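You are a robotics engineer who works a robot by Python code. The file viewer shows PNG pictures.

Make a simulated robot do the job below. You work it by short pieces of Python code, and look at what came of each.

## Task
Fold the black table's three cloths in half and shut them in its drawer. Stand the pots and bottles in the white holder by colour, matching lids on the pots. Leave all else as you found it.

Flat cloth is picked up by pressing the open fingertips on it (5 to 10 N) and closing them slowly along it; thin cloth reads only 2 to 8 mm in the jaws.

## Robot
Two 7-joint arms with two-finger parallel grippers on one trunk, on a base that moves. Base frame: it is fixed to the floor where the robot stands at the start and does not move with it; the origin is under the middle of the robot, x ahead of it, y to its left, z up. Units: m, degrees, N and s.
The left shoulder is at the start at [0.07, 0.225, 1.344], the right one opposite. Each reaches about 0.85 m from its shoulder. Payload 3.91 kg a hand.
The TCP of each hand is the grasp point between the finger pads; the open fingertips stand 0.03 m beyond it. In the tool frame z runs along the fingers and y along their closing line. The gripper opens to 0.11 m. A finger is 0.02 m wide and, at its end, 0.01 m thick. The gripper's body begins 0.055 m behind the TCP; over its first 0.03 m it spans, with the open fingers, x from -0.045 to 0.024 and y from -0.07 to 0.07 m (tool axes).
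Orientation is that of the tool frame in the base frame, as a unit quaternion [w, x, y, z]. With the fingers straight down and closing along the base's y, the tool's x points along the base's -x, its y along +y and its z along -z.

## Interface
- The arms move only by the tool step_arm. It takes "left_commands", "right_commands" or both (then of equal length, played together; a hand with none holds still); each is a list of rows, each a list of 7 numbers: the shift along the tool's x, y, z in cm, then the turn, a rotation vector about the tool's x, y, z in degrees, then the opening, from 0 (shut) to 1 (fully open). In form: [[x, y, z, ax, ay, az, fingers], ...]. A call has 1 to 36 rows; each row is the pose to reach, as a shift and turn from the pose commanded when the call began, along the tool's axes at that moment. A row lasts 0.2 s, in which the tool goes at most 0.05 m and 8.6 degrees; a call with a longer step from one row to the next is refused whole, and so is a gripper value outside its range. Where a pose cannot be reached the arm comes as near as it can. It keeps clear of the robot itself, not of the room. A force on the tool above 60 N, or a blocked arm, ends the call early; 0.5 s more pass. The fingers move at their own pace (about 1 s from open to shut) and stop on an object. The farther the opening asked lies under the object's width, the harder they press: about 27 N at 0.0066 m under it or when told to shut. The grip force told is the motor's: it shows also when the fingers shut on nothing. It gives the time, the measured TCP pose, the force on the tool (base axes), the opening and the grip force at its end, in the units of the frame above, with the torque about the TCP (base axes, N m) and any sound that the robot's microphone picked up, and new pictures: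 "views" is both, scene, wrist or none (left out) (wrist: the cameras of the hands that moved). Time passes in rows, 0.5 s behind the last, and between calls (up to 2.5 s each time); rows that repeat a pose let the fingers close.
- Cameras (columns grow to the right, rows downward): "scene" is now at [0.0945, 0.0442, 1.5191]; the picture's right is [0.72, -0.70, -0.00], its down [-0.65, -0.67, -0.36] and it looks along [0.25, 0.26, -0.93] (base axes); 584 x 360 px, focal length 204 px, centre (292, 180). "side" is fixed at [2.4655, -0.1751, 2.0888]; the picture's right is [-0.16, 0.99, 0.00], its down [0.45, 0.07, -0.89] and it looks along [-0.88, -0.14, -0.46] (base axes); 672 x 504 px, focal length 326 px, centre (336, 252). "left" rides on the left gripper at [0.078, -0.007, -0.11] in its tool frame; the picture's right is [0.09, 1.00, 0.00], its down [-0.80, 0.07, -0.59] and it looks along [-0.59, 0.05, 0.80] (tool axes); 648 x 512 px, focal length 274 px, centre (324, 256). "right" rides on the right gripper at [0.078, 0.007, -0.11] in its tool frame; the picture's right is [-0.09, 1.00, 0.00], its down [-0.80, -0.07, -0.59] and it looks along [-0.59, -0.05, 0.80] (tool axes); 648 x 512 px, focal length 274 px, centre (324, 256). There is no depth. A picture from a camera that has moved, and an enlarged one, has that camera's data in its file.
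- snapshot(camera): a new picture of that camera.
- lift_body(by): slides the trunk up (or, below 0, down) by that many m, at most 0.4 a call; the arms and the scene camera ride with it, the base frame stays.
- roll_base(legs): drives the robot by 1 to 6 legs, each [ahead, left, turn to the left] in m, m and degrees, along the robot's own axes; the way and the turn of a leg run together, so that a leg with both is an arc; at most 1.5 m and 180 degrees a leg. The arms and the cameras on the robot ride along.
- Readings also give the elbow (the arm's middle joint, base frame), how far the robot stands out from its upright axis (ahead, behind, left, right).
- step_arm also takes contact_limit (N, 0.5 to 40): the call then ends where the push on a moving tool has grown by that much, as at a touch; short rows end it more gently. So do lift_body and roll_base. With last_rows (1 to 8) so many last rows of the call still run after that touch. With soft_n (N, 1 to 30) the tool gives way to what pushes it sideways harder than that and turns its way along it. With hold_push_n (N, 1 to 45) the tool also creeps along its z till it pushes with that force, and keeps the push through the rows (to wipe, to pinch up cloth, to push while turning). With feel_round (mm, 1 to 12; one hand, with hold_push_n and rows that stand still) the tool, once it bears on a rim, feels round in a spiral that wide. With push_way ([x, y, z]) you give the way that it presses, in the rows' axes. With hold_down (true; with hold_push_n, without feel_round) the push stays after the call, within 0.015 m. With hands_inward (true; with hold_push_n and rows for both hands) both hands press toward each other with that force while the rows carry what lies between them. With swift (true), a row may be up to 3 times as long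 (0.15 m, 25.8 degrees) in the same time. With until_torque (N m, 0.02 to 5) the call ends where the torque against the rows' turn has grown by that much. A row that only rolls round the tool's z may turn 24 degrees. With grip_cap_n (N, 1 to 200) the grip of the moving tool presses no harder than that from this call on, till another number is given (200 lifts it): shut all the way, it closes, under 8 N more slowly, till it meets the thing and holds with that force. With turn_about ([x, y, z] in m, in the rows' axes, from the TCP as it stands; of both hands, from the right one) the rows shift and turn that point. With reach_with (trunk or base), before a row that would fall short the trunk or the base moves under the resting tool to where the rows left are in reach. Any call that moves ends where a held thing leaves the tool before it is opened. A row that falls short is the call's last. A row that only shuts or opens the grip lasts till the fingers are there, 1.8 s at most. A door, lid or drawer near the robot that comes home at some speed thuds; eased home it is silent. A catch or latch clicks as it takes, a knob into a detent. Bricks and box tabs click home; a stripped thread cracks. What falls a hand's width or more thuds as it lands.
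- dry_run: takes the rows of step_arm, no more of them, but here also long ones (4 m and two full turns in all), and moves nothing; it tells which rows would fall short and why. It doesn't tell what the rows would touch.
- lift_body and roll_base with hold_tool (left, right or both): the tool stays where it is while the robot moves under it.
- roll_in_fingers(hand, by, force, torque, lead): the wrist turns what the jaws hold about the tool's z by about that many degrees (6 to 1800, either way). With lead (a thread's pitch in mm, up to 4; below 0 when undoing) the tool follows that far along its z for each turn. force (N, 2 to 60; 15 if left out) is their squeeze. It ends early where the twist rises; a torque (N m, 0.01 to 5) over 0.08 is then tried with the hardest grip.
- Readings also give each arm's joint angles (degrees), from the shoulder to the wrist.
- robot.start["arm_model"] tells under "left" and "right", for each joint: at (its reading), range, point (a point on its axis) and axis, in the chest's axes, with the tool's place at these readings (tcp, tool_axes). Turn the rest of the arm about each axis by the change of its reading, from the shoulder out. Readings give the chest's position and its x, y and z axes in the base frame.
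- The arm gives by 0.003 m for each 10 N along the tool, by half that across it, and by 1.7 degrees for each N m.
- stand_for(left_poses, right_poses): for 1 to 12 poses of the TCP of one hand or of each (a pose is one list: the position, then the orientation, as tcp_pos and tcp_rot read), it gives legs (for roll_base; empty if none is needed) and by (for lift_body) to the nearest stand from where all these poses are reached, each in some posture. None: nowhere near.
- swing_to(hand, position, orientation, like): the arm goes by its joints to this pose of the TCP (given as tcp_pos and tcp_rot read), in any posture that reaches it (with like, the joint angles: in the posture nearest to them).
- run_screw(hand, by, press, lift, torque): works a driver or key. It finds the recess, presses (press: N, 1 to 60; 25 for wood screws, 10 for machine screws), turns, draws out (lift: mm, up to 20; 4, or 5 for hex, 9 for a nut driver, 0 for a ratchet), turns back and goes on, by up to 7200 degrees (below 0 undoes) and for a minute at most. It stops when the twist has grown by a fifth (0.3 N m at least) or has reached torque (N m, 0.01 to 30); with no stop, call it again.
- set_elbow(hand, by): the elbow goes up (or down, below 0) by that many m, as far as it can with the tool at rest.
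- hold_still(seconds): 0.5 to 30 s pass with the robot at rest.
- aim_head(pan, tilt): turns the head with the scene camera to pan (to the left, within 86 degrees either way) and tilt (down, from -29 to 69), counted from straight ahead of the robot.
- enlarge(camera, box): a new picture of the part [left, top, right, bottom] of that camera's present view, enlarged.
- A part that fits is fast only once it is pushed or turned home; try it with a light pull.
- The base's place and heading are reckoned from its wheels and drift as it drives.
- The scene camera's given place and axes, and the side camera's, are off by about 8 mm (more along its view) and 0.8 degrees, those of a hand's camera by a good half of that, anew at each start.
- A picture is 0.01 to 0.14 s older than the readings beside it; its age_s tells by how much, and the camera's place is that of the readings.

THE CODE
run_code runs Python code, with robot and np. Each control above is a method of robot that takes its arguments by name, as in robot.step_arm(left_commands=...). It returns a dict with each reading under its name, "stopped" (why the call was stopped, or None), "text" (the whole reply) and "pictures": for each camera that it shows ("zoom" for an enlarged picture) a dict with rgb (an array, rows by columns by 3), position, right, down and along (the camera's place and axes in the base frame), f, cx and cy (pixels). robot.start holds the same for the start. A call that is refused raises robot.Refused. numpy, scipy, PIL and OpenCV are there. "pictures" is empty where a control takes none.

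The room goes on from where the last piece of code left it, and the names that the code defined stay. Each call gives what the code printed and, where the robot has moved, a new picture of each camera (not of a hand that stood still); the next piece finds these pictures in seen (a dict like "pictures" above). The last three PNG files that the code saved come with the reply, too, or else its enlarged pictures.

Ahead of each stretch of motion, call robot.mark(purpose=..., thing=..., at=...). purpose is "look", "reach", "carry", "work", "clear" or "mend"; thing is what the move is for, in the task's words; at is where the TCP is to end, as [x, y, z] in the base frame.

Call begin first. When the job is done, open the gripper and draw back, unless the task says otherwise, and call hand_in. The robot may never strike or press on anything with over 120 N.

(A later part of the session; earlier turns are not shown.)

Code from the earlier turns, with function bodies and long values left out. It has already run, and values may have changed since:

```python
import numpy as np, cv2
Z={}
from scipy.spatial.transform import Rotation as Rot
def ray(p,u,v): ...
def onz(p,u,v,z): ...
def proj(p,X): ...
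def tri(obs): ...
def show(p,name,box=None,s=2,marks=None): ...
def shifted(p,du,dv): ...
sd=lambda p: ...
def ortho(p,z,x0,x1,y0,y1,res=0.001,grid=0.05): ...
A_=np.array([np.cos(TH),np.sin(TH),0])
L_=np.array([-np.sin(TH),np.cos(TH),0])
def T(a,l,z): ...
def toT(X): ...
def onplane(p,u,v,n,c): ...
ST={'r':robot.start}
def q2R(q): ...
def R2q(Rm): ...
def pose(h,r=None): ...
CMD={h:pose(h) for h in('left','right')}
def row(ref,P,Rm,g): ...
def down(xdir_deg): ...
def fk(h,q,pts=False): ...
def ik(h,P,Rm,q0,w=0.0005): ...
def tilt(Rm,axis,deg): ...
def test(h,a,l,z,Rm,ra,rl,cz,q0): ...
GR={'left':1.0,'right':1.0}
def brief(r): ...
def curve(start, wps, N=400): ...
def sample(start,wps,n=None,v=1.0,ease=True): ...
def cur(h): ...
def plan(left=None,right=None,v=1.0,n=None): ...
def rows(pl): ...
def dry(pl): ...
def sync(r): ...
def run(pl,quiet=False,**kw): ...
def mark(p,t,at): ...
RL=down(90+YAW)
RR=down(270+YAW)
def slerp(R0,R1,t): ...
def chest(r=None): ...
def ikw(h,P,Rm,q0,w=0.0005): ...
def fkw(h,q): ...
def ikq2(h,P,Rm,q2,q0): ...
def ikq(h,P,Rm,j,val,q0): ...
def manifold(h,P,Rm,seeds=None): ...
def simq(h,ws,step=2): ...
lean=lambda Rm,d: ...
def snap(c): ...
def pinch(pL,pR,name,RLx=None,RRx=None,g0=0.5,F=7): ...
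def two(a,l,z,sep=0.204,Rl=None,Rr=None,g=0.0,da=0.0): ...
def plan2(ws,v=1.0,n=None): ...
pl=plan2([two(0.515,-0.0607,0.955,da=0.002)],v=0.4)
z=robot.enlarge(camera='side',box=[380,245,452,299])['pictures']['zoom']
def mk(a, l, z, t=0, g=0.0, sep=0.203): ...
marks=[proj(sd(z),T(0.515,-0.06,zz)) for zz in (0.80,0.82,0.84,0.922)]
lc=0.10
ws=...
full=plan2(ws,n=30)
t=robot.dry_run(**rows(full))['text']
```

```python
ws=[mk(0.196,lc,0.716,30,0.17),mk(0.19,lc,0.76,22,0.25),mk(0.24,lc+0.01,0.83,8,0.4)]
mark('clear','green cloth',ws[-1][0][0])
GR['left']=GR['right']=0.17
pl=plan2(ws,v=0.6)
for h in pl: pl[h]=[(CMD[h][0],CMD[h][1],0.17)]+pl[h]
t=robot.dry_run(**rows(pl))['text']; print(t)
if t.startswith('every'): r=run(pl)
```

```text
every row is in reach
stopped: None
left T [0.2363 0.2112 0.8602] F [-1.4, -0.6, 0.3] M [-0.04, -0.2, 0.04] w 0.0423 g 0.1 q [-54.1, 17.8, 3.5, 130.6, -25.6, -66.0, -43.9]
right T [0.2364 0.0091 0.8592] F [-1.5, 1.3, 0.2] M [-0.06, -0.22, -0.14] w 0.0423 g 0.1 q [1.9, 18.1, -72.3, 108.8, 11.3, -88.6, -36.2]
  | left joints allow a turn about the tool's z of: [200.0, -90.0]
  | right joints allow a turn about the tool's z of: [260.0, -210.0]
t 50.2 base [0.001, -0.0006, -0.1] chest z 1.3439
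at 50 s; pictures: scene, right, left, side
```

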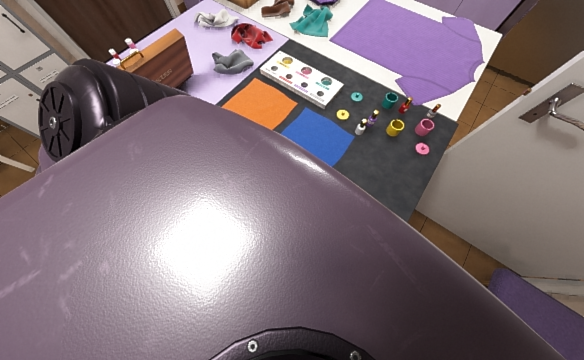

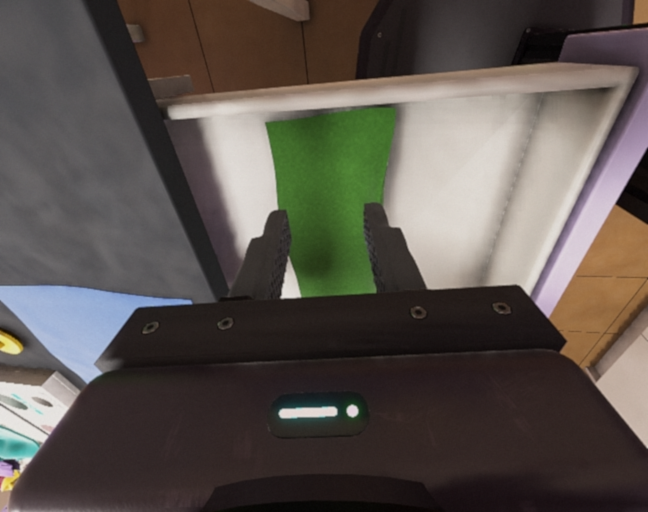

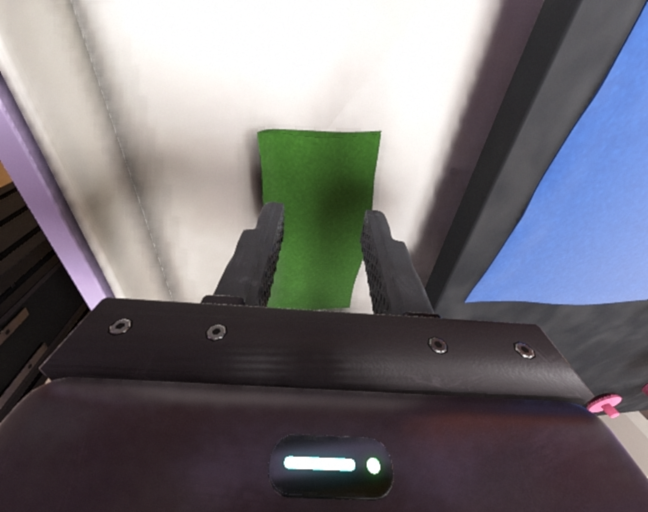

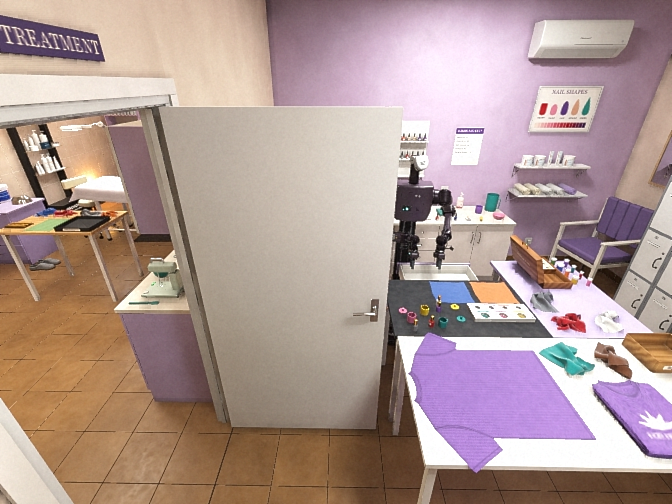

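```python
La=snap('left'); Ra=snap('right')
X,e=tri([(La,381,131),(Ra,301,298)]); print('approx',toT(X),e)
for p,pts in((La,[(258,132),(381,131),(127,170),(90,50),(466,302)]),(Ra,[(266,123),(396,108),(540,95),(487,270)])):
    for uv in pts: print(uv,toT(onz(p,*uv,0.685)))
print('front wall foot at a=.076',toT(onplane(La,127,170,A_,0.076)),toT(onplane(Ra,510,190,A_,0.076)))
def P7(w): return [float(x) for x in w[0]]+R2q(w[1])
blue=[mk(0.514,0.236,0.802),mk(0.514,0.236,0.925,4)]
orange=[mk(0.514,0.522,0.802),mk(0.514,0.522,0.925,4)]
lay=[mk(0.338,0.366,0.915,12),mk(0.215,0.366,0.70,30),mk(0.11,0.3,0.70,0)]
for nm,ws in(('both',blue+orange+lay),('blue',blue+lay),('orange',orange+lay)):
    r=robot.stand_for(left_poses=[P7(w[0]) for w in ws],right_poses=[P7(w[1]) for w in ws]); print(nm,r['text'])
```

```text
approx [0.3191 0.2303 0.6752] [0.0001 0.0001]
(258, 132) [0.1956 0.2242 0.685 ]
(381, 131) [0.3154 0.2323 0.685 ]
(127, 170) [0.0708 0.1826 0.685 ]
(90, 50) [0.0734 0.2753 0.685 ]
(466, 302) [ 0.5191 -0.02    0.685 ]
(266, 123) [ 0.3165 -0.0206  0.685 ]
(396, 108) [ 0.1928 -0.0251  0.685 ]
(540, 95) [ 0.0776 -0.0266  0.685 ]
(487, 270) [0.0732 0.16   0.685 ]
front wall foot at a=.076 [0.076  0.1865 0.6953] [0.076  0.0571 0.6834]
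both legs: [[0.0, 0.375, 0.0]]
by: 0.0
blue legs: [[0.0, 0.3, 0.0]]
by: 0.0
orange legs: [[0.0, 0.375, 0.0]]
by: 0.0
at 50 s; pictures: scene, side
```

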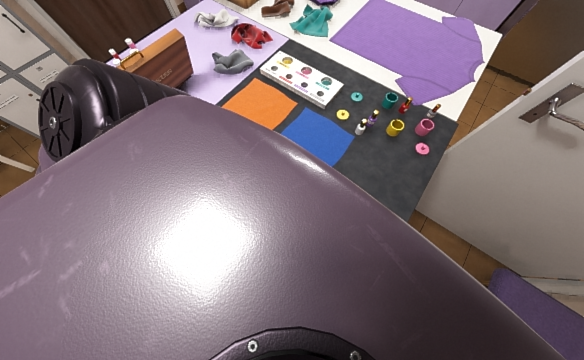

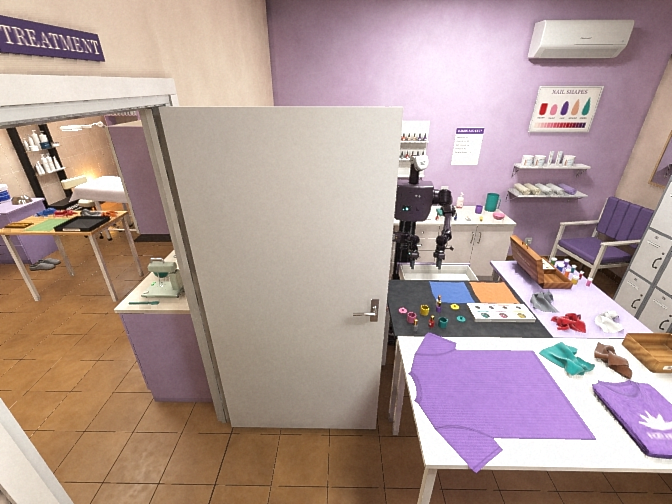

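```python
def virt(w,ra,rl,hd):
    bx,by,bh=ST['r']['robot x, y, heading']
    Rv=Rot.from_euler('z',bh-hd,degrees=True).as_matrix()
    return (Rv@(w[0]-T(ra,rl,0))+np.array([bx,by,0]),Rv@w[1],w[2])
def vdry(ws,ra,rl,hd):
    pl={'left':[virt(w[0],ra,rl,hd) for w in ws],'right':[virt(w[1],ra,rl,hd) for w in ws]}
    return robot.dry_run(**rows(pl))['text']
def seq(lcl,lcd):
    return [mk(0.40,(lcl+lcd)/2,0.845,4),mk(0.514,lcl,0.845),mk(0.514,lcl,0.802),mk(0.514,lcl,0.922,4),mk(0.42,(lcl+lcd)/2,0.922,8),mk(0.338,lcd,0.915,12),mk(0.33,lcd,0.80,16),mk(0.215,lcd,0.70,30),mk(0.24,lcd,0.83,8)]
for ra,rl,hd in[(0,0.37,8.2),(0,0.35,8.2),(0,0.39,8.2),(0,0.33,12),(0.0,0.23,8.2),(0,0.42,8.2)]:
    print(ra,rl,hd); print('  blue',vdry(seq(0.236,0.366),ra,rl,hd)[:230]); print('  orange',vdry(seq(0.522,0.366),ra,rl,hd)[:230])
```

```text
0 0.37 8.2
  blue every row is in reach
  orange right hand would fall short: row 2, 3, 4 (row 2: the arm would meet the robot's body; short by 0.057 m and 1.0 degrees; another posture of the arm reaches the last pose; with reach_with the robot looks for a place from which the r
0 0.35 8.2
  blue every row is in reach
  orange right hand would fall short: row 2, 3, 4, 5 (row 2: the arm would meet the robot's body; short by 0.07 m and 2.0 degrees; another posture of the arm reaches the last pose; with reach_with the robot looks for a place from which the
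0 0.39 8.2
  blue every row is in reach
  orange right hand would fall short: row 2, 3, 4 (row 2: the arm would meet the robot's body; short by 0.044 m and 1.0 degrees; another posture of the arm reaches the last pose; with reach_with the robot looks for a place from which the r
0 0.33 12
  blue every row is in reach
  orange right hand would fall short: row 2, 3, 4 (row 2: the arm would meet the robot's body; short by 0.064 m and 1.0 degrees; another posture of the arm reaches the last pose; with reach_with the robot looks for a place from which the r
0.0 0.23 8.2
  blue every row is in reach
  orange right hand would fall short: row 1, 2, 3, 4, 5 (row 1: the arm would meet the robot's body; short by 0.02 m and 1.0 degrees; another posture of the arm reaches the last pose; with reach_with the robot looks for a place from which 
0 0.42 8.2
  blue left hand would fall short: row 3, 4, 5, 6, 7, 8, 9 (row 3: the arm would meet the robot's body; short by 0.022 m and 0.0 degrees; the last pose is in reach with the trunk moved by -0.4 m; with reach_with the robot looks for a pla
  orange right hand would fall short: row 4, 5, 6, 7 (row 4: the arm would meet the robot's body; short by 0.05 m and 1.0 degrees; another posture of the arm reaches the last pose; with reach_with the robot looks for a place from which the
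at 50 s; pictures: scene, side
```

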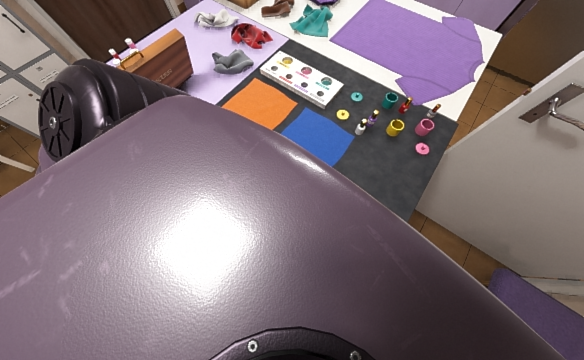

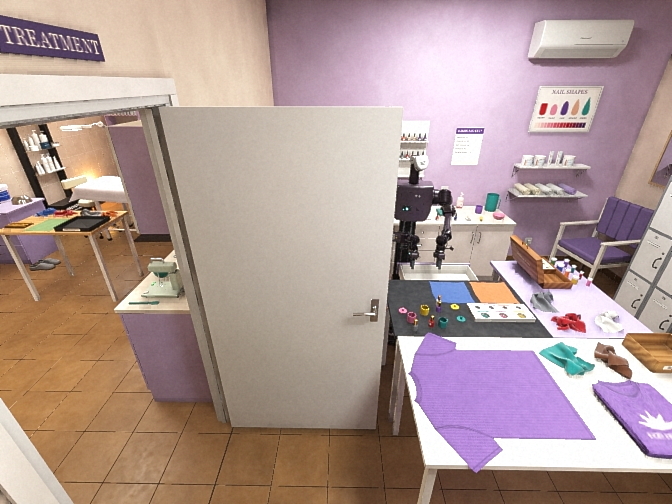

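```python
def leg_to(a,l,hd):
    bx,by,bh=ST['r']['robot x, y, heading']
    d=T(a,l,0)-np.array([bx,by,0]); th=hd-bh
    v=Rot.from_euler('z',-(bh+th/2),degrees=True).apply(d)
    s=np.sinc(np.radians(th)/2/np.pi)
    return [float(v[0]/s),float(v[1]/s),float(th)]
lg=leg_to(-0.008,0.30,8.2); print(lg)
mark('reach','blue cloth',T(0.514,0.338,0.833))
r=robot.roll_base(legs=[lg]); sync(r); brief(r)
print(toT(np.r_[r['robot x, y, heading'][:2],0]))
```

```text
[-0.030671316488007774, 0.299565453850223, 8.299999999999999]
stopped: None
left T [0.195  0.5374 0.8612] F [-0.4, 0.3, 0.2] M [-0.08, -0.07, -0.07] w 0.0423 g 0.1 q [-54.3, 18.1, 3.2, 130.8, -25.2, -66.0, -43.9]
right T [0.2225 0.3374 0.8591] F [0.7, 1.3, -0.1] M [-0.1, 0.02, -0.11] w 0.0423 g 0.1 q [1.7, 18.4, -72.3, 109.0, 11.4, -88.4, -36.1]
t 52.6 base [-0.0536, 0.294, 8.0] chest z 1.3439
[-0.0111  0.2986  0.    ]
at 53 s; pictures: scene, right, left, side
```

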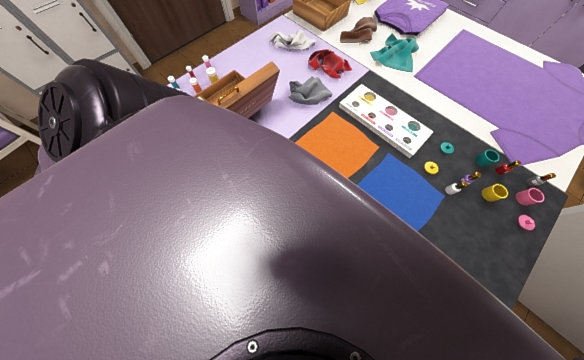

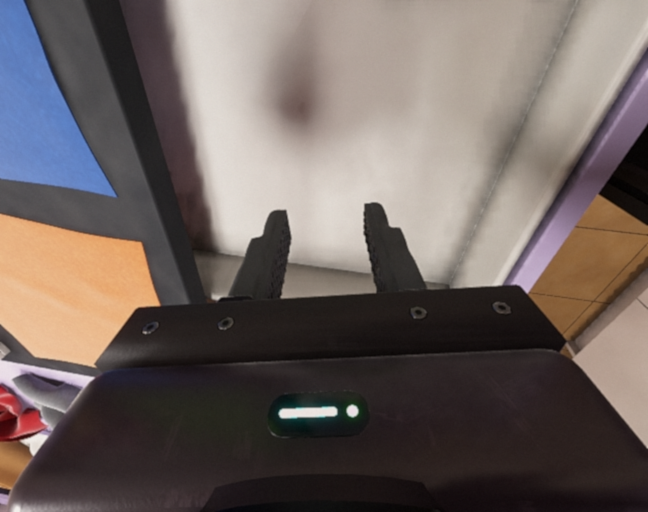

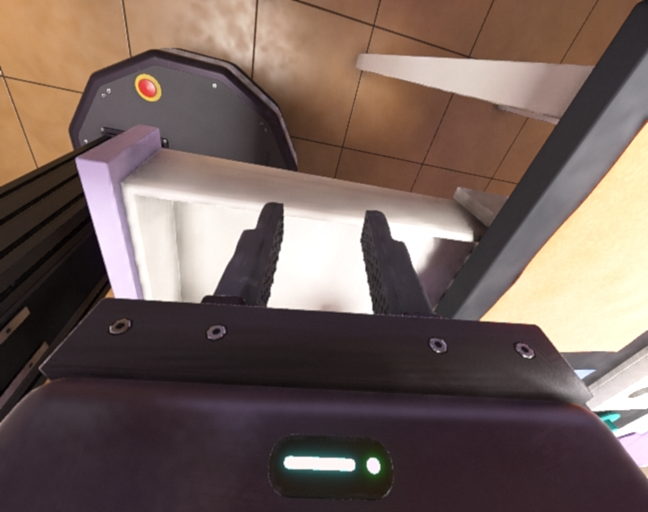

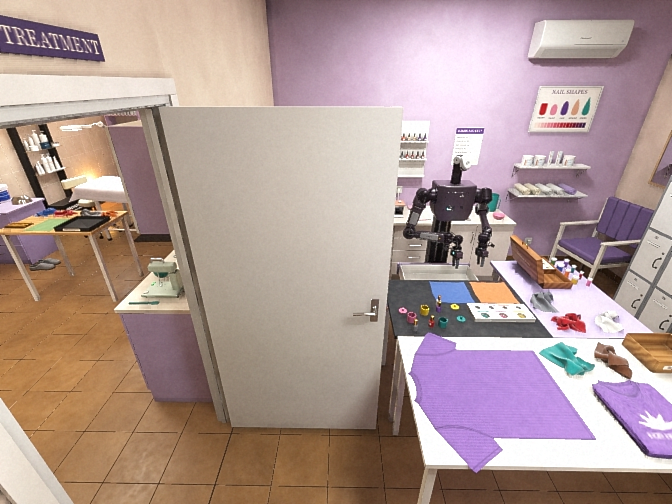

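```python
Lb=snap('left'); Rb=snap('right'); ZT=0.8025
Z['s2_obj']=robot.enlarge(camera='scene',box=[410,130,570,240])['pictures']['zoom']
Z['s2_hold']=robot.enlarge(camera='scene',box=[330,78,460,160])['pictures']['zoom']
print('before: blue NL',toT([0.333,0.411,0]),'orange NR',toT([0.3223,0.4526,0]))
for uv in[(117,197),(142,241)]: print(toT(onz(Rb,*uv,ZT)))
print('drawer inner top corner',toT(onz(Lb,134,193,0.762)),toT(onz(Lb,473,242,0.762)),'panel',toT(onz(Lb,77,158,0.768)))
print('table edge',[toT(onz(Lb,*uv,ZT)) for uv in[(470,300),(620,90)]],[toT(onz(Rb,*uv,ZT)) for uv in[(178,298),(88,10)]])
ws=[mk(0.37,0.31,0.85,4,0.5),mk(0.511,0.236,0.845,0,0.5)]
pl=plan2(ws); t=robot.dry_run(**rows(pl))['text']; print(t)
if t.startswith('every'): r=run(pl)
```

```text
before: blue NL [0.3882 0.3593 0.    ] orange NR [0.3836 0.402  0.    ]
[0.385  0.3524 0.8025]
[0.3801 0.3912 0.8025]
drawer inner top corner [0.0711 0.5031 0.762 ] [0.3725 0.5004 0.762 ] panel [0.0438 0.5258 0.768 ]
table edge [array([0.368 , 0.4587, 0.8025]), array([0.3647, 0.6376, 0.8025])] [array([0.3679, 0.4562, 0.8025]), array([0.3537, 0.2479, 0.8025])]
every row is in reach
stopped: None
left T [0.5106 0.3383 0.8753] F [-0.9, 0.1, -0.3] M [-0.17, -0.18, -0.02] w 0.0545 g 0.0 q [20.0, -7.3, -16.7, 71.2, -23.7, -92.6, -47.8]
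right T [0.5106 0.1356 0.8756] F [-0.2, 0.8, -1.2] M [-0.02, 0.02, -0.07] w 0.0543 g 0.1 q [13.7, -2.0, -7.2, 80.9, -3.7, -94.4, -79.2]
  | left joints allow a turn about the tool's z of: [250.0, -70.0]
  | right joints allow a turn about the tool's z of: [80.0, -160.0]
t 55.1 base [-0.0538, 0.2945, 8.0] chest z 1.3439
at 55 s; pictures: scene, right, left, side, 108_zoom.png, 109_zoom.png
```

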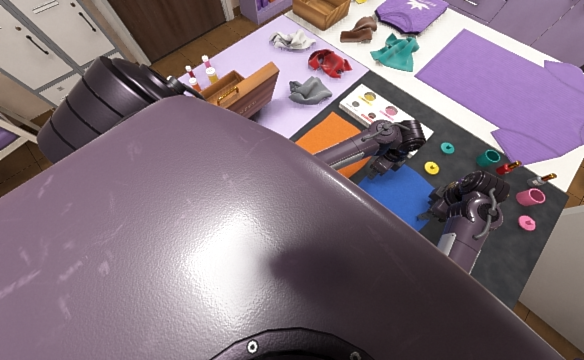

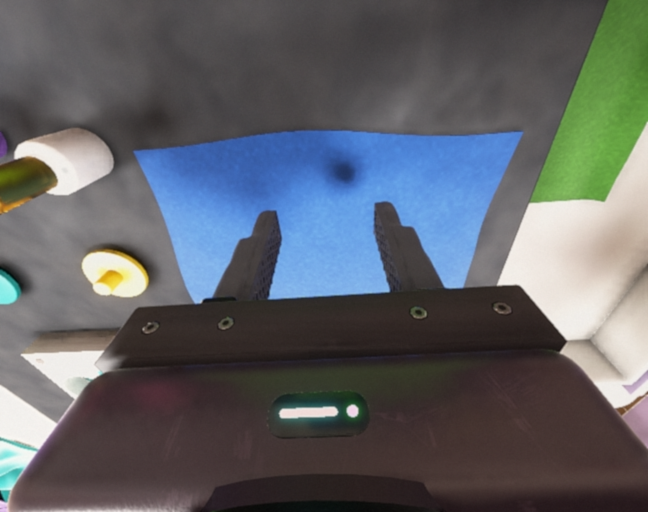

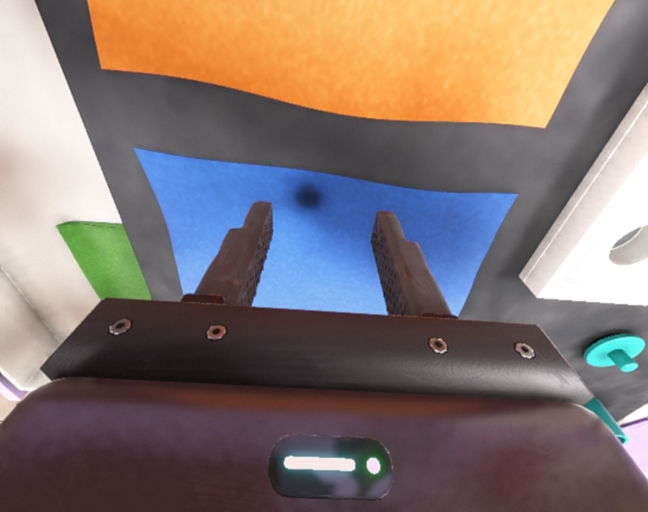

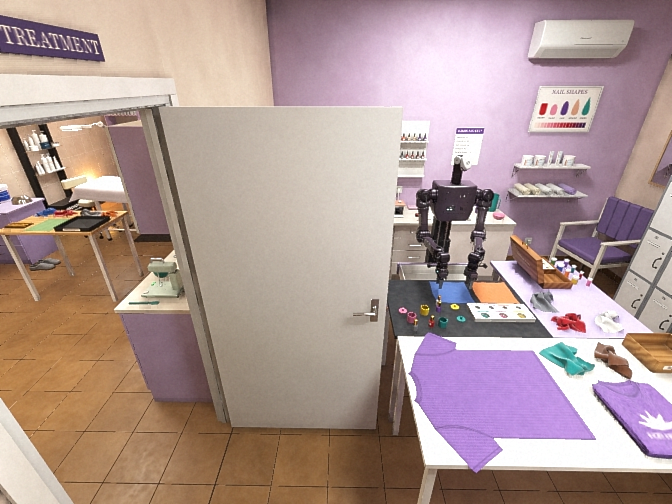

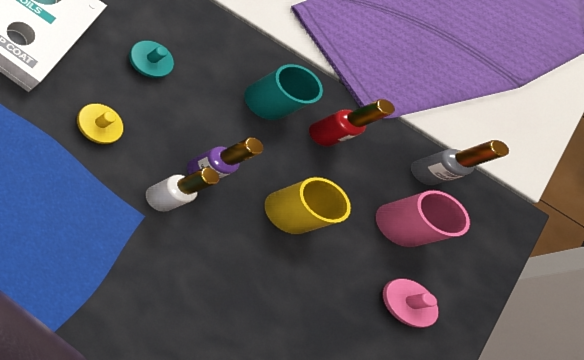

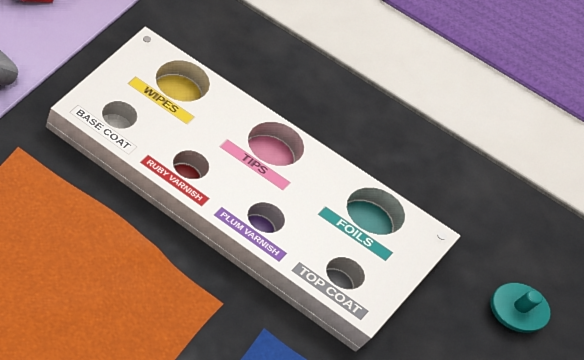

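```python
Lb2=snap('left'); Rb2=snap('right')
cl=[toT(onz(Lb2,*uv,ZT)) for uv in[(135,148),(518,194),(326,172)]]; cr=[toT(onz(Rb2,*uv,ZT)) for uv in[(134,151),(522,132),(330,130)]]
print(cl,cr,[toT(onz(Lb2,*uv,ZT)) for uv in[(101,68),(545,128)]],'green',toT(onz(Lb2,57,224,0.685)),toT(onz(Rb2,606,200,0.685)))
aL=(cl[0][0]+cl[1][0])/2+0.001; aR=(cr[0][0]+cr[1][0])/2+0.002
lL=cl[2][1]-0.026; lR=cr[2][1]+0.026
print(aL,aR,lL,lR)
def pinch(pL,pR,name,g0=0.5,F=7):
    mark('reach',name,pL)
    r=run(plan(left=[(pL,RL,g0)],right=[(pR,RR,g0)],v=0.4),quiet=True)
    print('down',r['stopped'],toT(r['left_tcp_pos']),toT(r['right_tcp_pos']),r['left_contact_force'],r['right_contact_force'])
    if r['stopped']: return r
    mark('work',name,pL)
    gs=[g0]*4+list(np.arange(g0-0.05,0.12,-0.05))+[0.0]
    for k in range(3):
        pl={h:[(CMD[h][0],CMD[h][1],float(g)) for g in gs] for h in('left','right')}
        r=run(pl,hold_push_n=F)
        if not r['stopped'] or 'left the tool' not in r['stopped']: break
        g=min(r['left_width'],r['right_width'])/0.11
        if g<0.06: break
        gs=[g]*2+list(np.arange(g-0.05,0.12,-0.05))+[0.0]
    GR['left']=GR['right']=0.0
    return r
r=pinch(T(aL,lL,0.837),T(aR,lR,0.837),'blue cloth')
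```

```text
[array([0.3866, 0.3571, 0.8025]), array([0.6468, 0.3484, 0.8025]), array([0.5102, 0.3523, 0.8025])] [array([0.6312, 0.0966, 0.8025]), array([0.3847, 0.107 , 0.8025]), array([0.5037, 0.0952, 0.8025])] [array([0.3815, 0.3992, 0.8025]), array([0.6416, 0.3913, 0.8025])] green [0.1839 0.2159 0.685 ] [0.184  0.2256 0.685 ]
0.5176885399608245 0.5099556033675531 0.32625213516131474 0.12124400439654283
down None [0.5172 0.3276 0.8366] [0.5106 0.1219 0.8382] [-0.8, -0.2, -0.3] [-0.5, 2.2, 0.0]
stopped: stopped in row 7 (right hand): the held thing left the tool; the commanded pose is now the measured one
left T [0.5187 0.3269 0.832 ] F [-2.0, 0.5, 1.1] M [-0.08, -0.02, 0.09] w 0.0366 g 0.0 q [24.0, -6.8, -20.5, 59.5, -21.4, -83.8, -47.1]
right T [0.5116 0.1231 0.8314] F [-0.3, 1.0, 0.9] M [-0.26, 0.05, -0.13] w 0.0363 g 0.0 q [14.5, -1.1, -6.4, 73.1, -4.5, -87.7, -79.4]
  | left joints allow a turn about the tool's z of: [250.0, -30.0]
  | right joints allow a turn about the tool's z of: [120.0, -230.0]
  | stopped in row 7 (right hand): the held thing left the tool; the commanded pose is now the measured one
t 59.9 base [-0.0537, 0.2945, 8.0] chest z 1.3437
stopped: None
left T [0.5195 0.3263 0.8317] F [0.0, 1.6, 8.0] M [-0.17, -0.05, 0.1] w 0.0044 g 3.8 q [24.3, -6.7, -21.0, 59.1, -21.3, -83.3, -46.8]
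right T [0.5108 0.1232 0.8311] F [-1.4, 0.3, 7.0] M [-0.08, -0.17, -0.16] w 0.0039 g 3.4 q [14.4, -1.0, -6.5, 73.1, -4.7, -87.3, -79.0]
  | left joints allow a turn about the tool's z of: [250.0, -30.0]
  | right joints allow a turn about the tool's z of: [110.0, -230.0]
t 71.5 base [-0.0537, 0.2945, 8.0] chest z 1.344
at 72 s; pictures: scene, right, left, side
```

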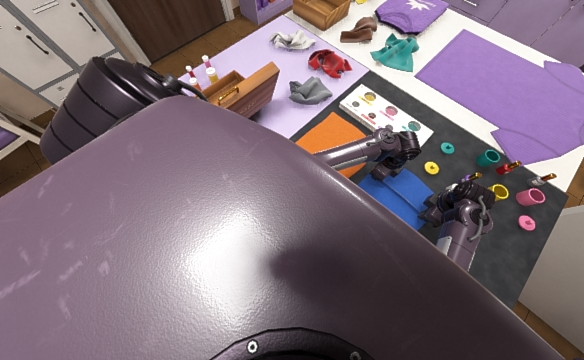

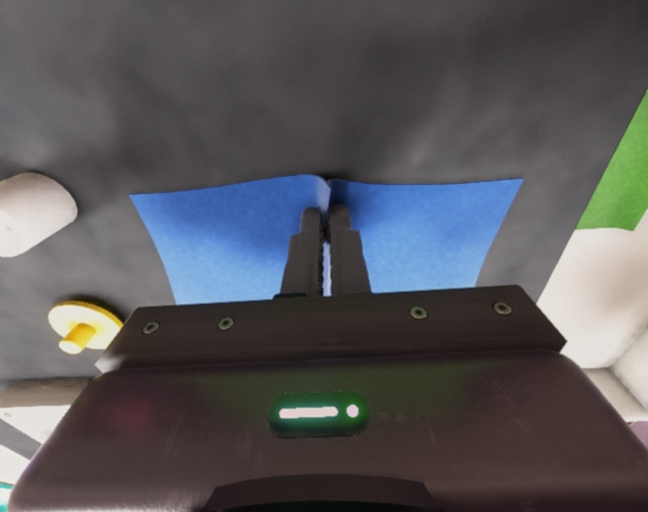

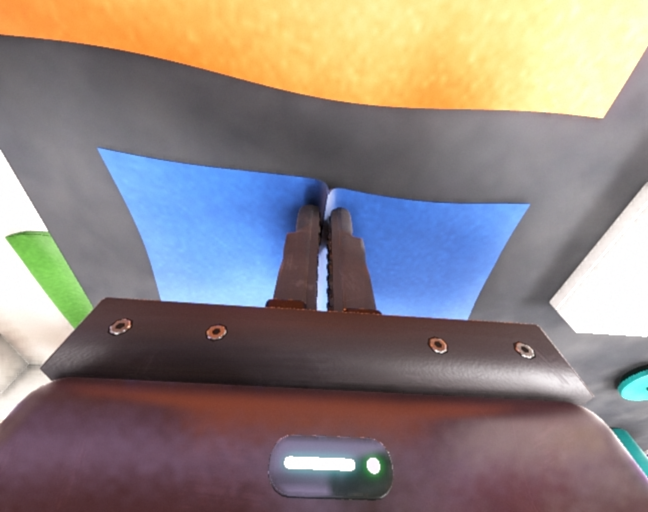

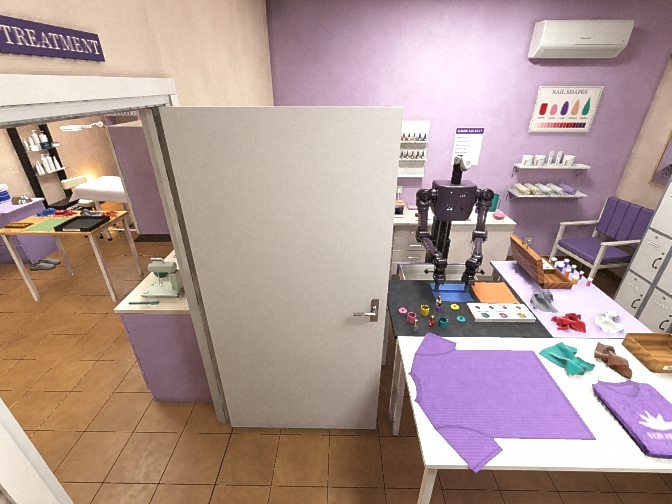

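```python
for h in CMD: CMD[h]=(CMD[h][0]-[0,0,0.003],CMD[h][1])
l0=(toT(CMD['left'][0])[1]+toT(CMD['right'][0])[1])/2
ws=[mk(0.512,l0,0.875,1),mk(0.497,l0+0.003,0.925,5)]
mark('work','blue cloth',ws[-1][0][0])
pl=plan2(ws,v=0.4)
for h in pl: pl[h]=[(CMD[h][0],CMD[h][1],0.0)]+pl[h]
t=robot.dry_run(**rows(pl))['text']; print(t)
if t.startswith('every'): r=run(pl)
sync(ST['r'])
lc=0.36
ws=[mk(0.42,0.29,0.925,9),mk(0.341,lc-0.01,0.915,12),mk(0.341,lc,0.845,14),mk(0.336,lc,0.80,16),mk(0.293,lc,0.757,22),mk(0.252,lc,0.720,27),mk(0.228,lc,0.701,30)]
full=plan2(ws,n=28); dry(full)
```

```text
every row is in reach
stopped: None
left T [0.4933 0.3305 0.954 ] F [0.1, -1.6, -0.1] M [0.2, -0.03, -0.09] w 0.0023 g 26.7 q [79.4, 15.8, -98.7, 79.8, -74.2, -12.3, 63.6]
right T [0.4942 0.1258 0.9544] F [-0.1, 2.1, 0.3] M [0.0, 0.14, -0.08] w 0.0023 g 27.2 q [9.6, -2.2, -5.4, 98.5, -6.3, -103.5, -78.9]
  | left joints allow a turn about the tool's z of: [260.0, -110.0]
  | right joints allow a turn about the tool's z of: [50.0, -80.0]
t 77.0 base [-0.0537, 0.2945, 8.0] chest z 1.344
every row is in reach rows 28
at 77 s; pictures: scene, right, left, side
```

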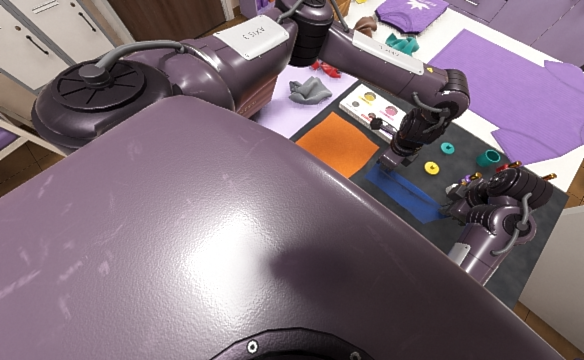

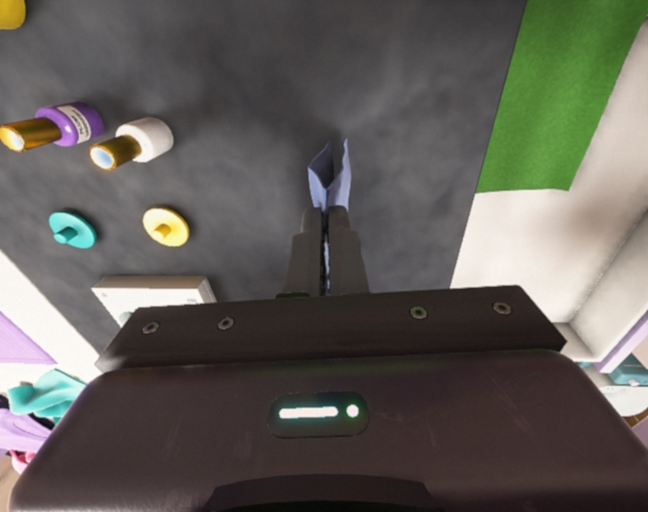

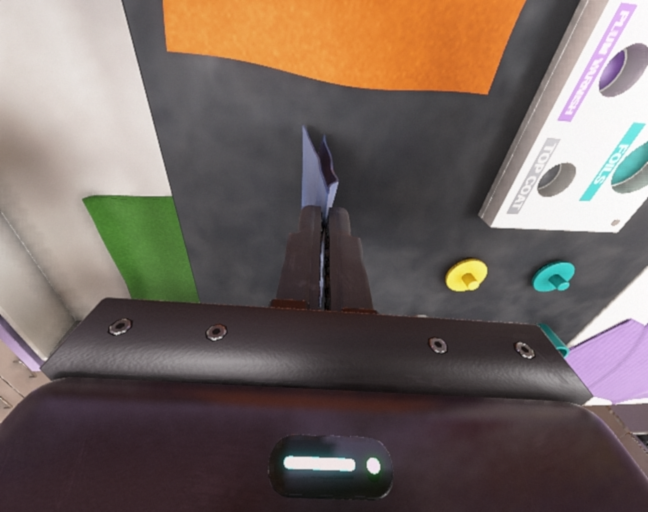

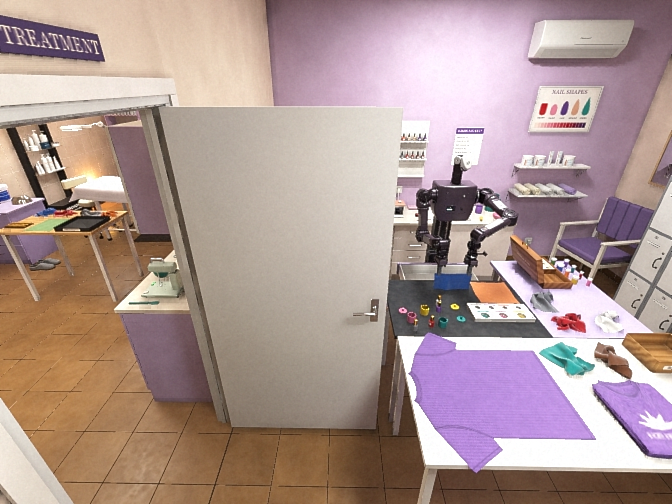

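```python
Lb3=snap('left'); Rb3=snap('right')
print(toT(ST['r']['left_elbow']), toT(fkw('left',ST['r']['left_joint angles'])[0]),toT(pose('left')[0]))
simq('left',full['left'],3); simq('right',full['right'],4)
```

```text
[0.3499 0.5841 1.287 ] [0.4916 0.3299 0.955 ] [0.4933 0.3305 0.954 ]
   left [0.486 0.337 0.954] [ 79.  18. -99.  82. -74. -13.  64.] [0.35 0.59 1.29] 
   left [0.444 0.369 0.955] [  79.   27. -100.   98.  -74.  -19.   70.] [0.34 0.64 1.29] 
   left [0.4   0.402 0.954] [  78.   35. -101.  111.  -73.  -25.   74.] [0.31 0.68 1.29] 
   left [0.348 0.439 0.95 ] [  76.   45. -105.  123.  -71.  -32.   76.] [0.28 0.72 1.28] 
   left [0.334 0.456 0.931] [  74.   49. -108.  125.  -66.  -38.   71.] [0.27 0.73 1.28] 
   left [0.334 0.462 0.87 ] [  67.   48. -113.  117.  -50.  -43.   58.] [0.26 0.73 1.25] 
   left [0.323 0.462 0.82 ] [  63.   46. -120.  111.  -33.  -48.   48.] [0.26 0.72 1.23] 
   left [0.281 0.462 0.784] [  61.   41. -134.  110.   -9.  -56.   39.] [0.26 0.71 1.22] 
   left [0.242 0.462 0.749] [  55.   34. -145.  104.   16.  -61.   29.] [0.26 0.68 1.18] 
   left [0.213 0.462 0.727] [  44.   32. -145.   97.   37.  -61.   13.] [0.23 0.67 1.14] 
   right [0.487 0.132 0.954] [   8.   -2.   -7.  100.   -6. -103.  -78.] [0.13 0.08 1.05] 
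   right [0.431 0.176 0.955] [  -1.    2.  -17.  111.   -5. -101.  -69.] [0.07 0.07 1.04] 
   right [0.365 0.224 0.952] [ -7.  11. -31. 120.  -3. -99. -54.] [0.04 0.03 1.05] 
   right [0.334 0.253 0.932] [ -6.  17. -42. 120.  -3. -95. -43.] [ 0.05 -0.    1.05] 
   right [0.332 0.258 0.853] [ -2.  22. -51. 108.   1. -80. -36.] [ 0.06 -0.03  1.06] 
   right [0.296 0.258 0.796] [  6.  29. -74. 102.  17. -69. -30.] [ 0.1  -0.06  1.07] 
   right [0.242 0.258 0.749] [ 12.  27. -97.  93.  41. -62. -31.] [ 0.12 -0.05  1.07] 
   right [0.213 0.258 0.727] [  11.   24. -104.   86.   50.  -57.  -31.] [ 0.11 -0.03  1.07]
at 78 s; pictures: none, as the robot has not moved
```

```python
ws=[mk(0.42,0.29,0.925,9),mk(0.341,lc-0.01,0.915,12),mk(0.341,lc,0.85,14),mk(0.337,lc,0.807,16),mk(0.31,lc,0.782,19),mk(0.255,lc,0.728,27),mk(0.226,lc,0.701,30)]
full=plan2(ws,n=28)
t=robot.dry_run(**rows(full))['text']; print(t)
if t.startswith('every'):
    mark('carry','blue cloth',ws[-1][0][0])
    r=run(full)
```

```text
every row is in reach
stopped: None
left T [0.2113 0.4625 0.7263] F [-0.7, -1.1, 0.3] M [0.05, -0.03, 0.13] w 0.0023 g 26.7 q [38.8, 35.3, -139.1, 96.6, 40.4, -59.4, 4.8]
right T [0.2119 0.2595 0.7261] F [-0.9, 0.7, -0.3] M [0.35, -0.09, -0.08] w 0.0023 g 26.6 q [15.1, 23.3, -109.7, 86.3, 48.9, -60.3, -25.7]
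  | left joints allow a turn about the tool's z of: [180.0, -270.0]
  | right joints allow a turn about the tool's z of: [260.0, -270.0]
t 84.5 base [-0.0537, 0.2945, 8.0] chest z 1.3444
at 84 s; pictures: scene, right, left, side
```

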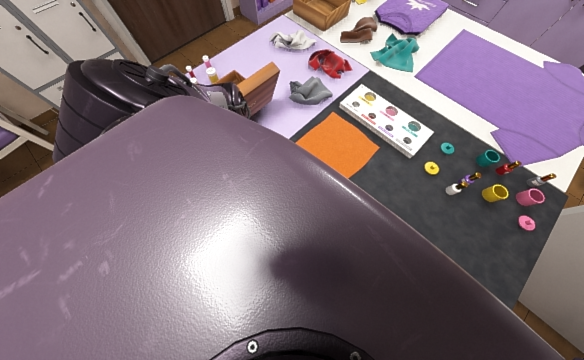

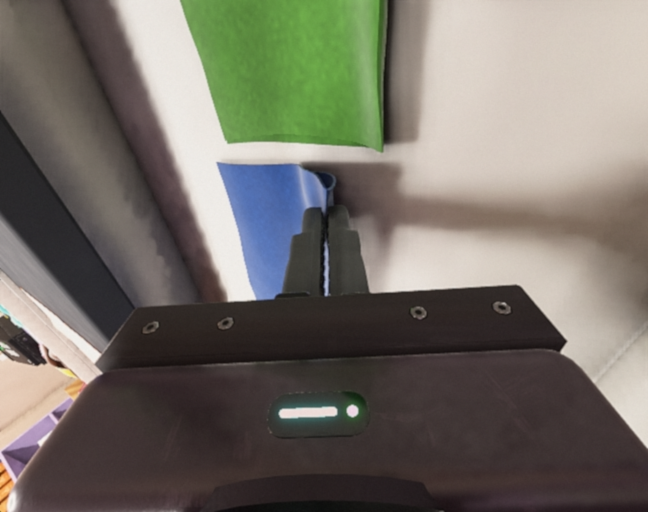

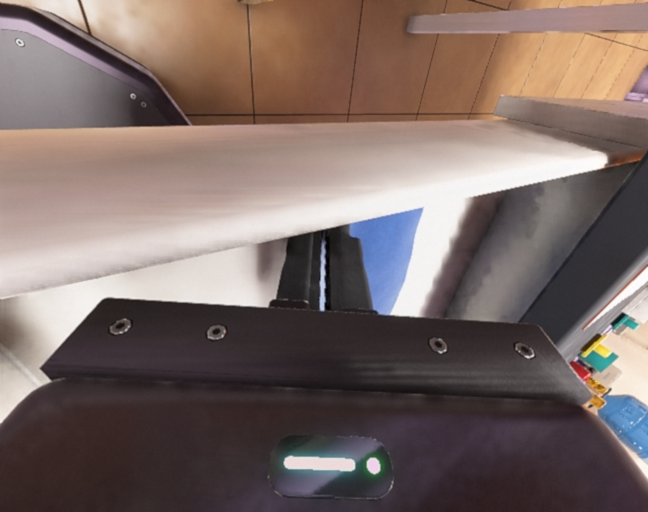

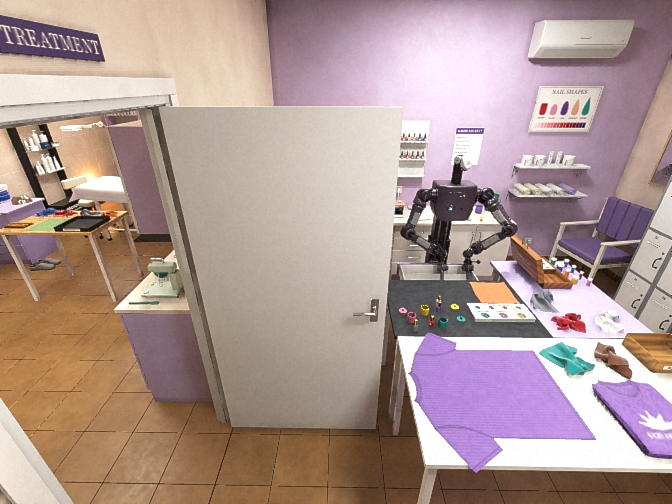

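```python
ws=[mk(0.208,lc,0.716,30,0.17),mk(0.203,lc,0.76,22,0.25),mk(0.25,lc,0.835,6,0.4)]
mark('clear','blue cloth',ws[-1][0][0])
GR['left']=GR['right']=0.17
pl=plan2(ws,v=0.6)
for h in pl: pl[h]=[(CMD[h][0],CMD[h][1],0.17)]+pl[h]
t=robot.dry_run(**rows(pl))['text']; print(t)
if t.startswith('every'): r=run(pl)
print(toT(r['left_elbow']))
```

```text
every row is in reach
stopped: None
left T [0.2468 0.4628 0.8638] F [-1.4, 0.0, 0.2] M [-0.1, -0.34, 0.0] w 0.0423 g 0.1 q [18.4, 52.6, -64.8, 122.1, -68.5, -56.2, 47.2]
right T [0.248  0.2594 0.8634] F [-1.1, 0.6, -1.1] M [0.04, -0.11, -0.13] w 0.0423 g 0.0 q [-9.6, 24.3, -56.7, 116.3, 19.4, -87.5, -49.6]
  | left joints allow a turn about the tool's z of: [250.0, -320.0]
  | right joints allow a turn about the tool's z of: [270.0, -200.0]
t 88.0 base [-0.0537, 0.2945, 8.0] chest z 1.3441
[0.1324 0.7508 1.161 ]
at 88 s; pictures: scene, right, left, side
```

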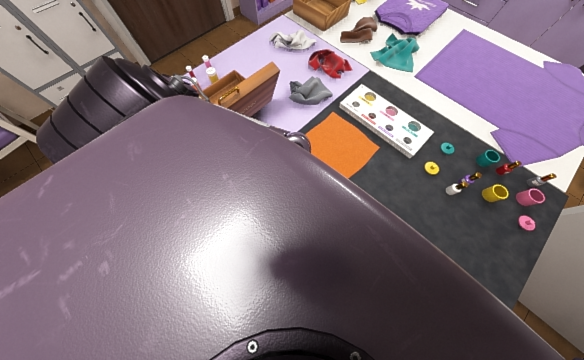

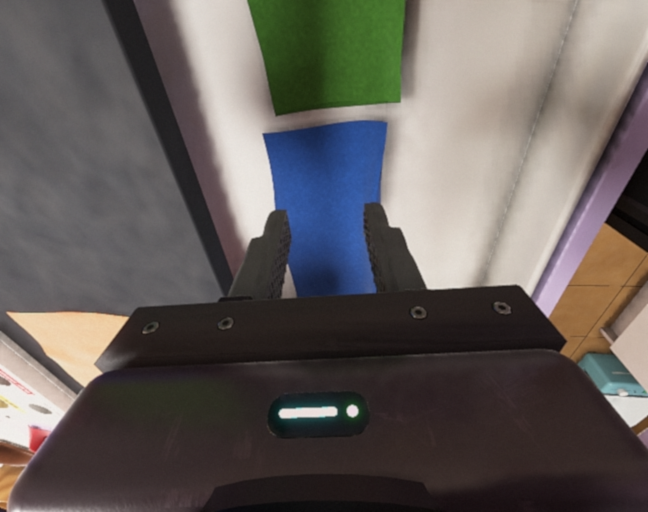

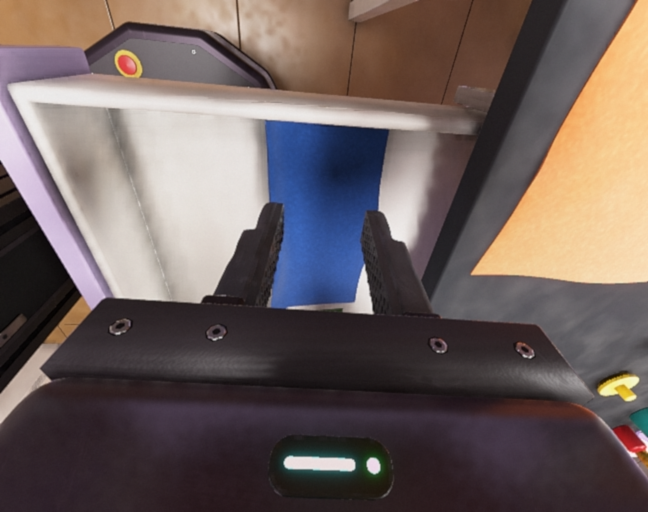

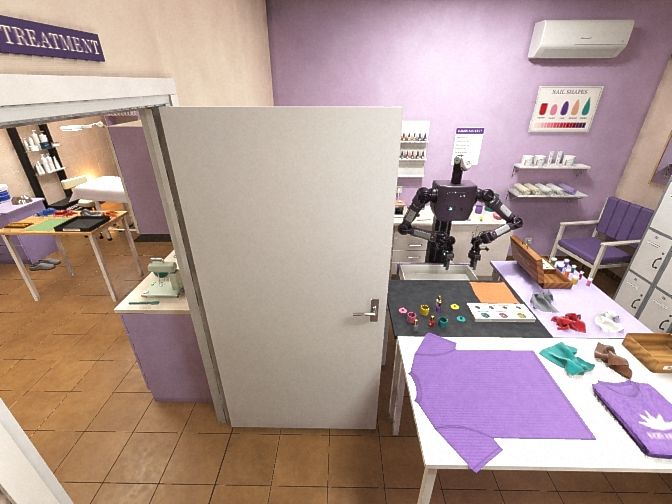

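```python
Lc=snap('left'); Rc_=snap('right')
print('blue',[toT(onz(Rc_,*uv,0.685)) for uv in[(263,134),(386,122)]],[toT(onz(Lc,*uv,0.685)) for uv in[(266,122),(389,130)]])
print('wall foot',[toT(onz(Lc,*uv,0.685)) for uv in[(112,116),(160,260)]],[toT(onz(Rc_,*uv,0.685)) for uv in[(560,60),(500,235)]])
print('wall top',[toT(onz(Lc,*uv,0.762)) for uv in[(20,98),(100,265)]],'orange NR',toT(onz(Lc,471,274,ZT)))
def seqo(lcd):
    return [mk(0.40,0.45,0.845,4),mk(0.512,0.513,0.845),mk(0.512,0.513,0.802),mk(0.50,0.51,0.922,6),mk(0.40,0.44,0.922,8),mk(0.32,lcd+0.02,0.915,8),mk(0.25,lcd,0.85,0),mk(0.16,lcd,0.82,-12),mk(0.095,lcd,0.805,-18),mk(0.15,lcd,0.75,-22),mk(0.20,lcd,0.70,-25),mk(0.22,lcd,0.76,-15),mk(0.2,lcd,0.82,0)]
for ra,rl,hd in[(-0.008,0.40,14),(-0.008,0.37,20),(-0.008,0.40,18),(-0.02,0.40,12)]:
    for lcd in (0.36,0.30):
        print(ra,rl,hd,lcd,vdry(seqo(lcd),ra,rl,hd)[:330])
```

```text
blue [array([0.3281, 0.2397, 0.685 ]), array([0.2065, 0.2373, 0.685 ])] [array([0.2092, 0.4839, 0.685 ]), array([0.3302, 0.4844, 0.685 ])]
wall foot [array([0.0756, 0.48  , 0.685 ]), array([0.0749, 0.3193, 0.685 ])] [array([0.0722, 0.2016, 0.685 ]), array([0.0729, 0.3661, 0.685 ])]
wall top [array([0.0677, 0.503 , 0.762 ]), array([0.065 , 0.3731, 0.762 ])] orange NR [0.3909 0.3949 0.8025]
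-0.008 0.4 14 0.36 every row is in reach
-0.008 0.4 14 0.3 every row is in reach
-0.008 0.37 20 0.36 every row is in reach
-0.008 0.37 20 0.3 every row is in reach
-0.008 0.4 18 0.36 every row is in reach
-0.008 0.4 18 0.3 every row is in reach
-0.02 0.4 12 0.36 every row is in reach
-0.02 0.4 12 0.3 every row is in reach
at 88 s; pictures: scene, side
```

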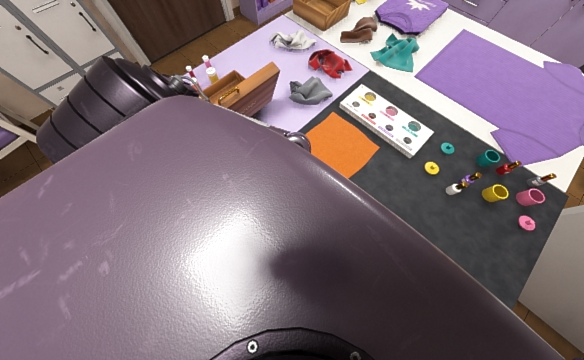

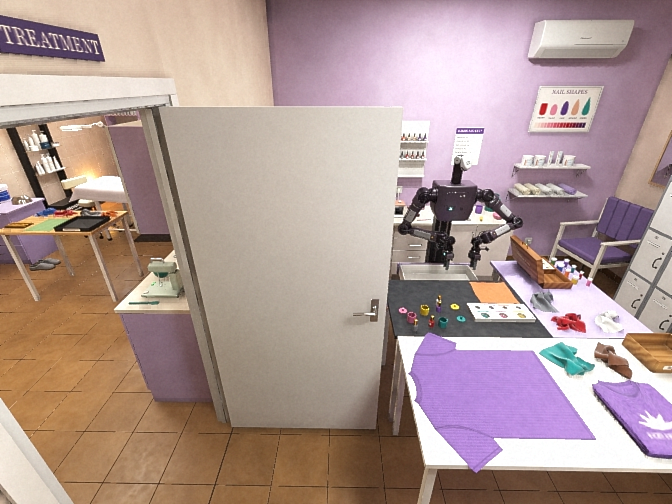

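```python
STAND=(-0.008,0.385,18)
hov=mk(0.511,0.513,0.85,0,0.5)
hv=[virt(w,*STAND) for w in hov]
print([toT(w[0]) for w in hv])
for ln in (0,10,18):
    m=(CMD['left'][0]*0.6+hv[0][0]*0.4+0.01*L_*(ln>0)+[0,0,0.008], lean(slerp(CMD['left'][1],hv[0][1],0.5),ln),0.5)
    pl=plan(left=[m,hv[0]],right=[hv[1]],n=10); print(ln); dry(pl); simq('left',pl['left'],3)
```

```text
[array([0.5398, 0.435 , 0.88  ]), array([0.5046, 0.2351, 0.88  ])]
0
every row is in reach rows 10
   left [0.265 0.46  0.868] [ 21.  50. -63. 119. -74. -53.  49.] [0.15 0.74 1.16] 
   left [0.367 0.451 0.879] [ 38.  41. -65. 102. -82. -41.  44.] [0.21 0.7  1.16] 
   left [0.47  0.441 0.88 ] [ 49.  29. -66.  78. -81. -35.  30.] [0.27 0.65 1.17] 
   left [0.54  0.435 0.88 ] [ 57.  19. -67.  54. -78. -31.  16.] [0.31 0.6  1.19] 
10
every row is in reach rows 10
   left [0.266 0.461 0.868] [ 22.  49. -64. 119. -78. -54.  52.] [0.15 0.74 1.15] 
   left [0.368 0.461 0.879] [ 59.  37. -92. 101. -82. -35.  60.] [0.28 0.68 1.21] 
   left [0.47 0.45 0.88] [ 63.  30. -88.  79. -75. -24.  38.] [0.3  0.66 1.22] 
   left [0.54  0.435 0.88 ] [ 67.  20. -88.  57. -72. -15.  24.] [0.33 0.61 1.23] 
18
every row is in reach rows 10
   left [0.266 0.461 0.868] [ 23.  47. -64. 118. -81. -55.  55.] [0.16 0.73 1.15] 
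   left [0.368 0.461 0.879] [  71.   27. -109.   98.  -82.  -28.   71.] [0.32 0.64 1.25] 
   left [0.47 0.45 0.88] [  74.   26. -105.   80.  -71.  -16.   46.] [0.33 0.64 1.26] 
   left [0.54  0.435 0.88 ] [  74.   19. -104.   59.  -66.   -4.   32.] [0.34 0.6  1.26]
at 88 s; pictures: scene, side
```

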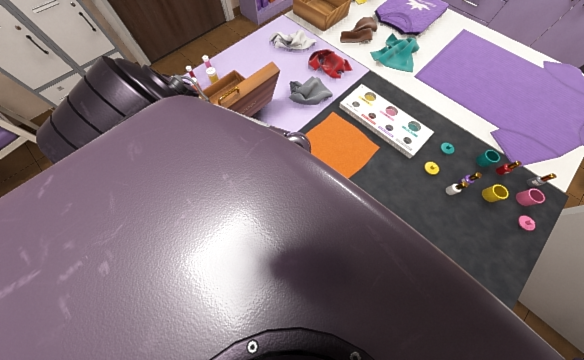

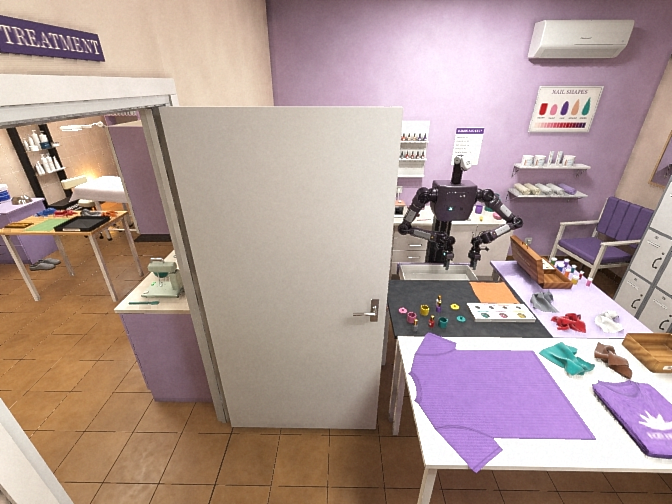

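```python
for q in manifold('left',*CMD['left'],seeds=[ST['r']['left_joint angles'],[-40,10,0,125,-20,-80,-50.]]): print(q.round(0),toT(fkw('left',q)[2][3]).round(2))
```

```text
[  3.  47. -45. 121. -75. -61.  40.] [0.09 0.73 1.13]
[-23.  24. -14. 121. -75. -76.   9.] [-0.03  0.64  1.08]
[  51.   52. -100.  123.  -60.  -47.   60.] [0.21 0.75 1.22]
[-29.  20. -10. 123. -60. -78. -11.] [-0.06  0.62  1.09]
[  81.   38. -136.  124.  -45.  -38.   75.] [0.3  0.7  1.29]
[-33.  18. -10. 124. -45. -79. -26.] [-0.08  0.62  1.09]
[-35.  18. -12. 125. -30. -79. -39.] [-0.09  0.61  1.1 ]
[-37.  18. -14. 126. -15. -80. -53.] [-0.1   0.61  1.1 ]
[-38.  17. -17. 126.   0. -80. -65.] [-0.1   0.61  1.1 ]
[-37.  17. -21. 126.  15. -80. -78.] [-0.1  0.6  1.1]
[-36.  16. -24. 125.  30. -79. -91.] [-0.1  0.6  1.1]
[ -34.   14.  -27.  124.   45.  -79. -105.] [-0.09  0.59  1.09]
[ -32.   11.  -29.  123.   60.  -78. -120.] [-0.08  0.57  1.08]
[ -31.    3.  -28.  121.   75.  -76. -140.] [-0.08  0.53  1.08]
at 88 s; pictures: none, as the robot has not moved
```

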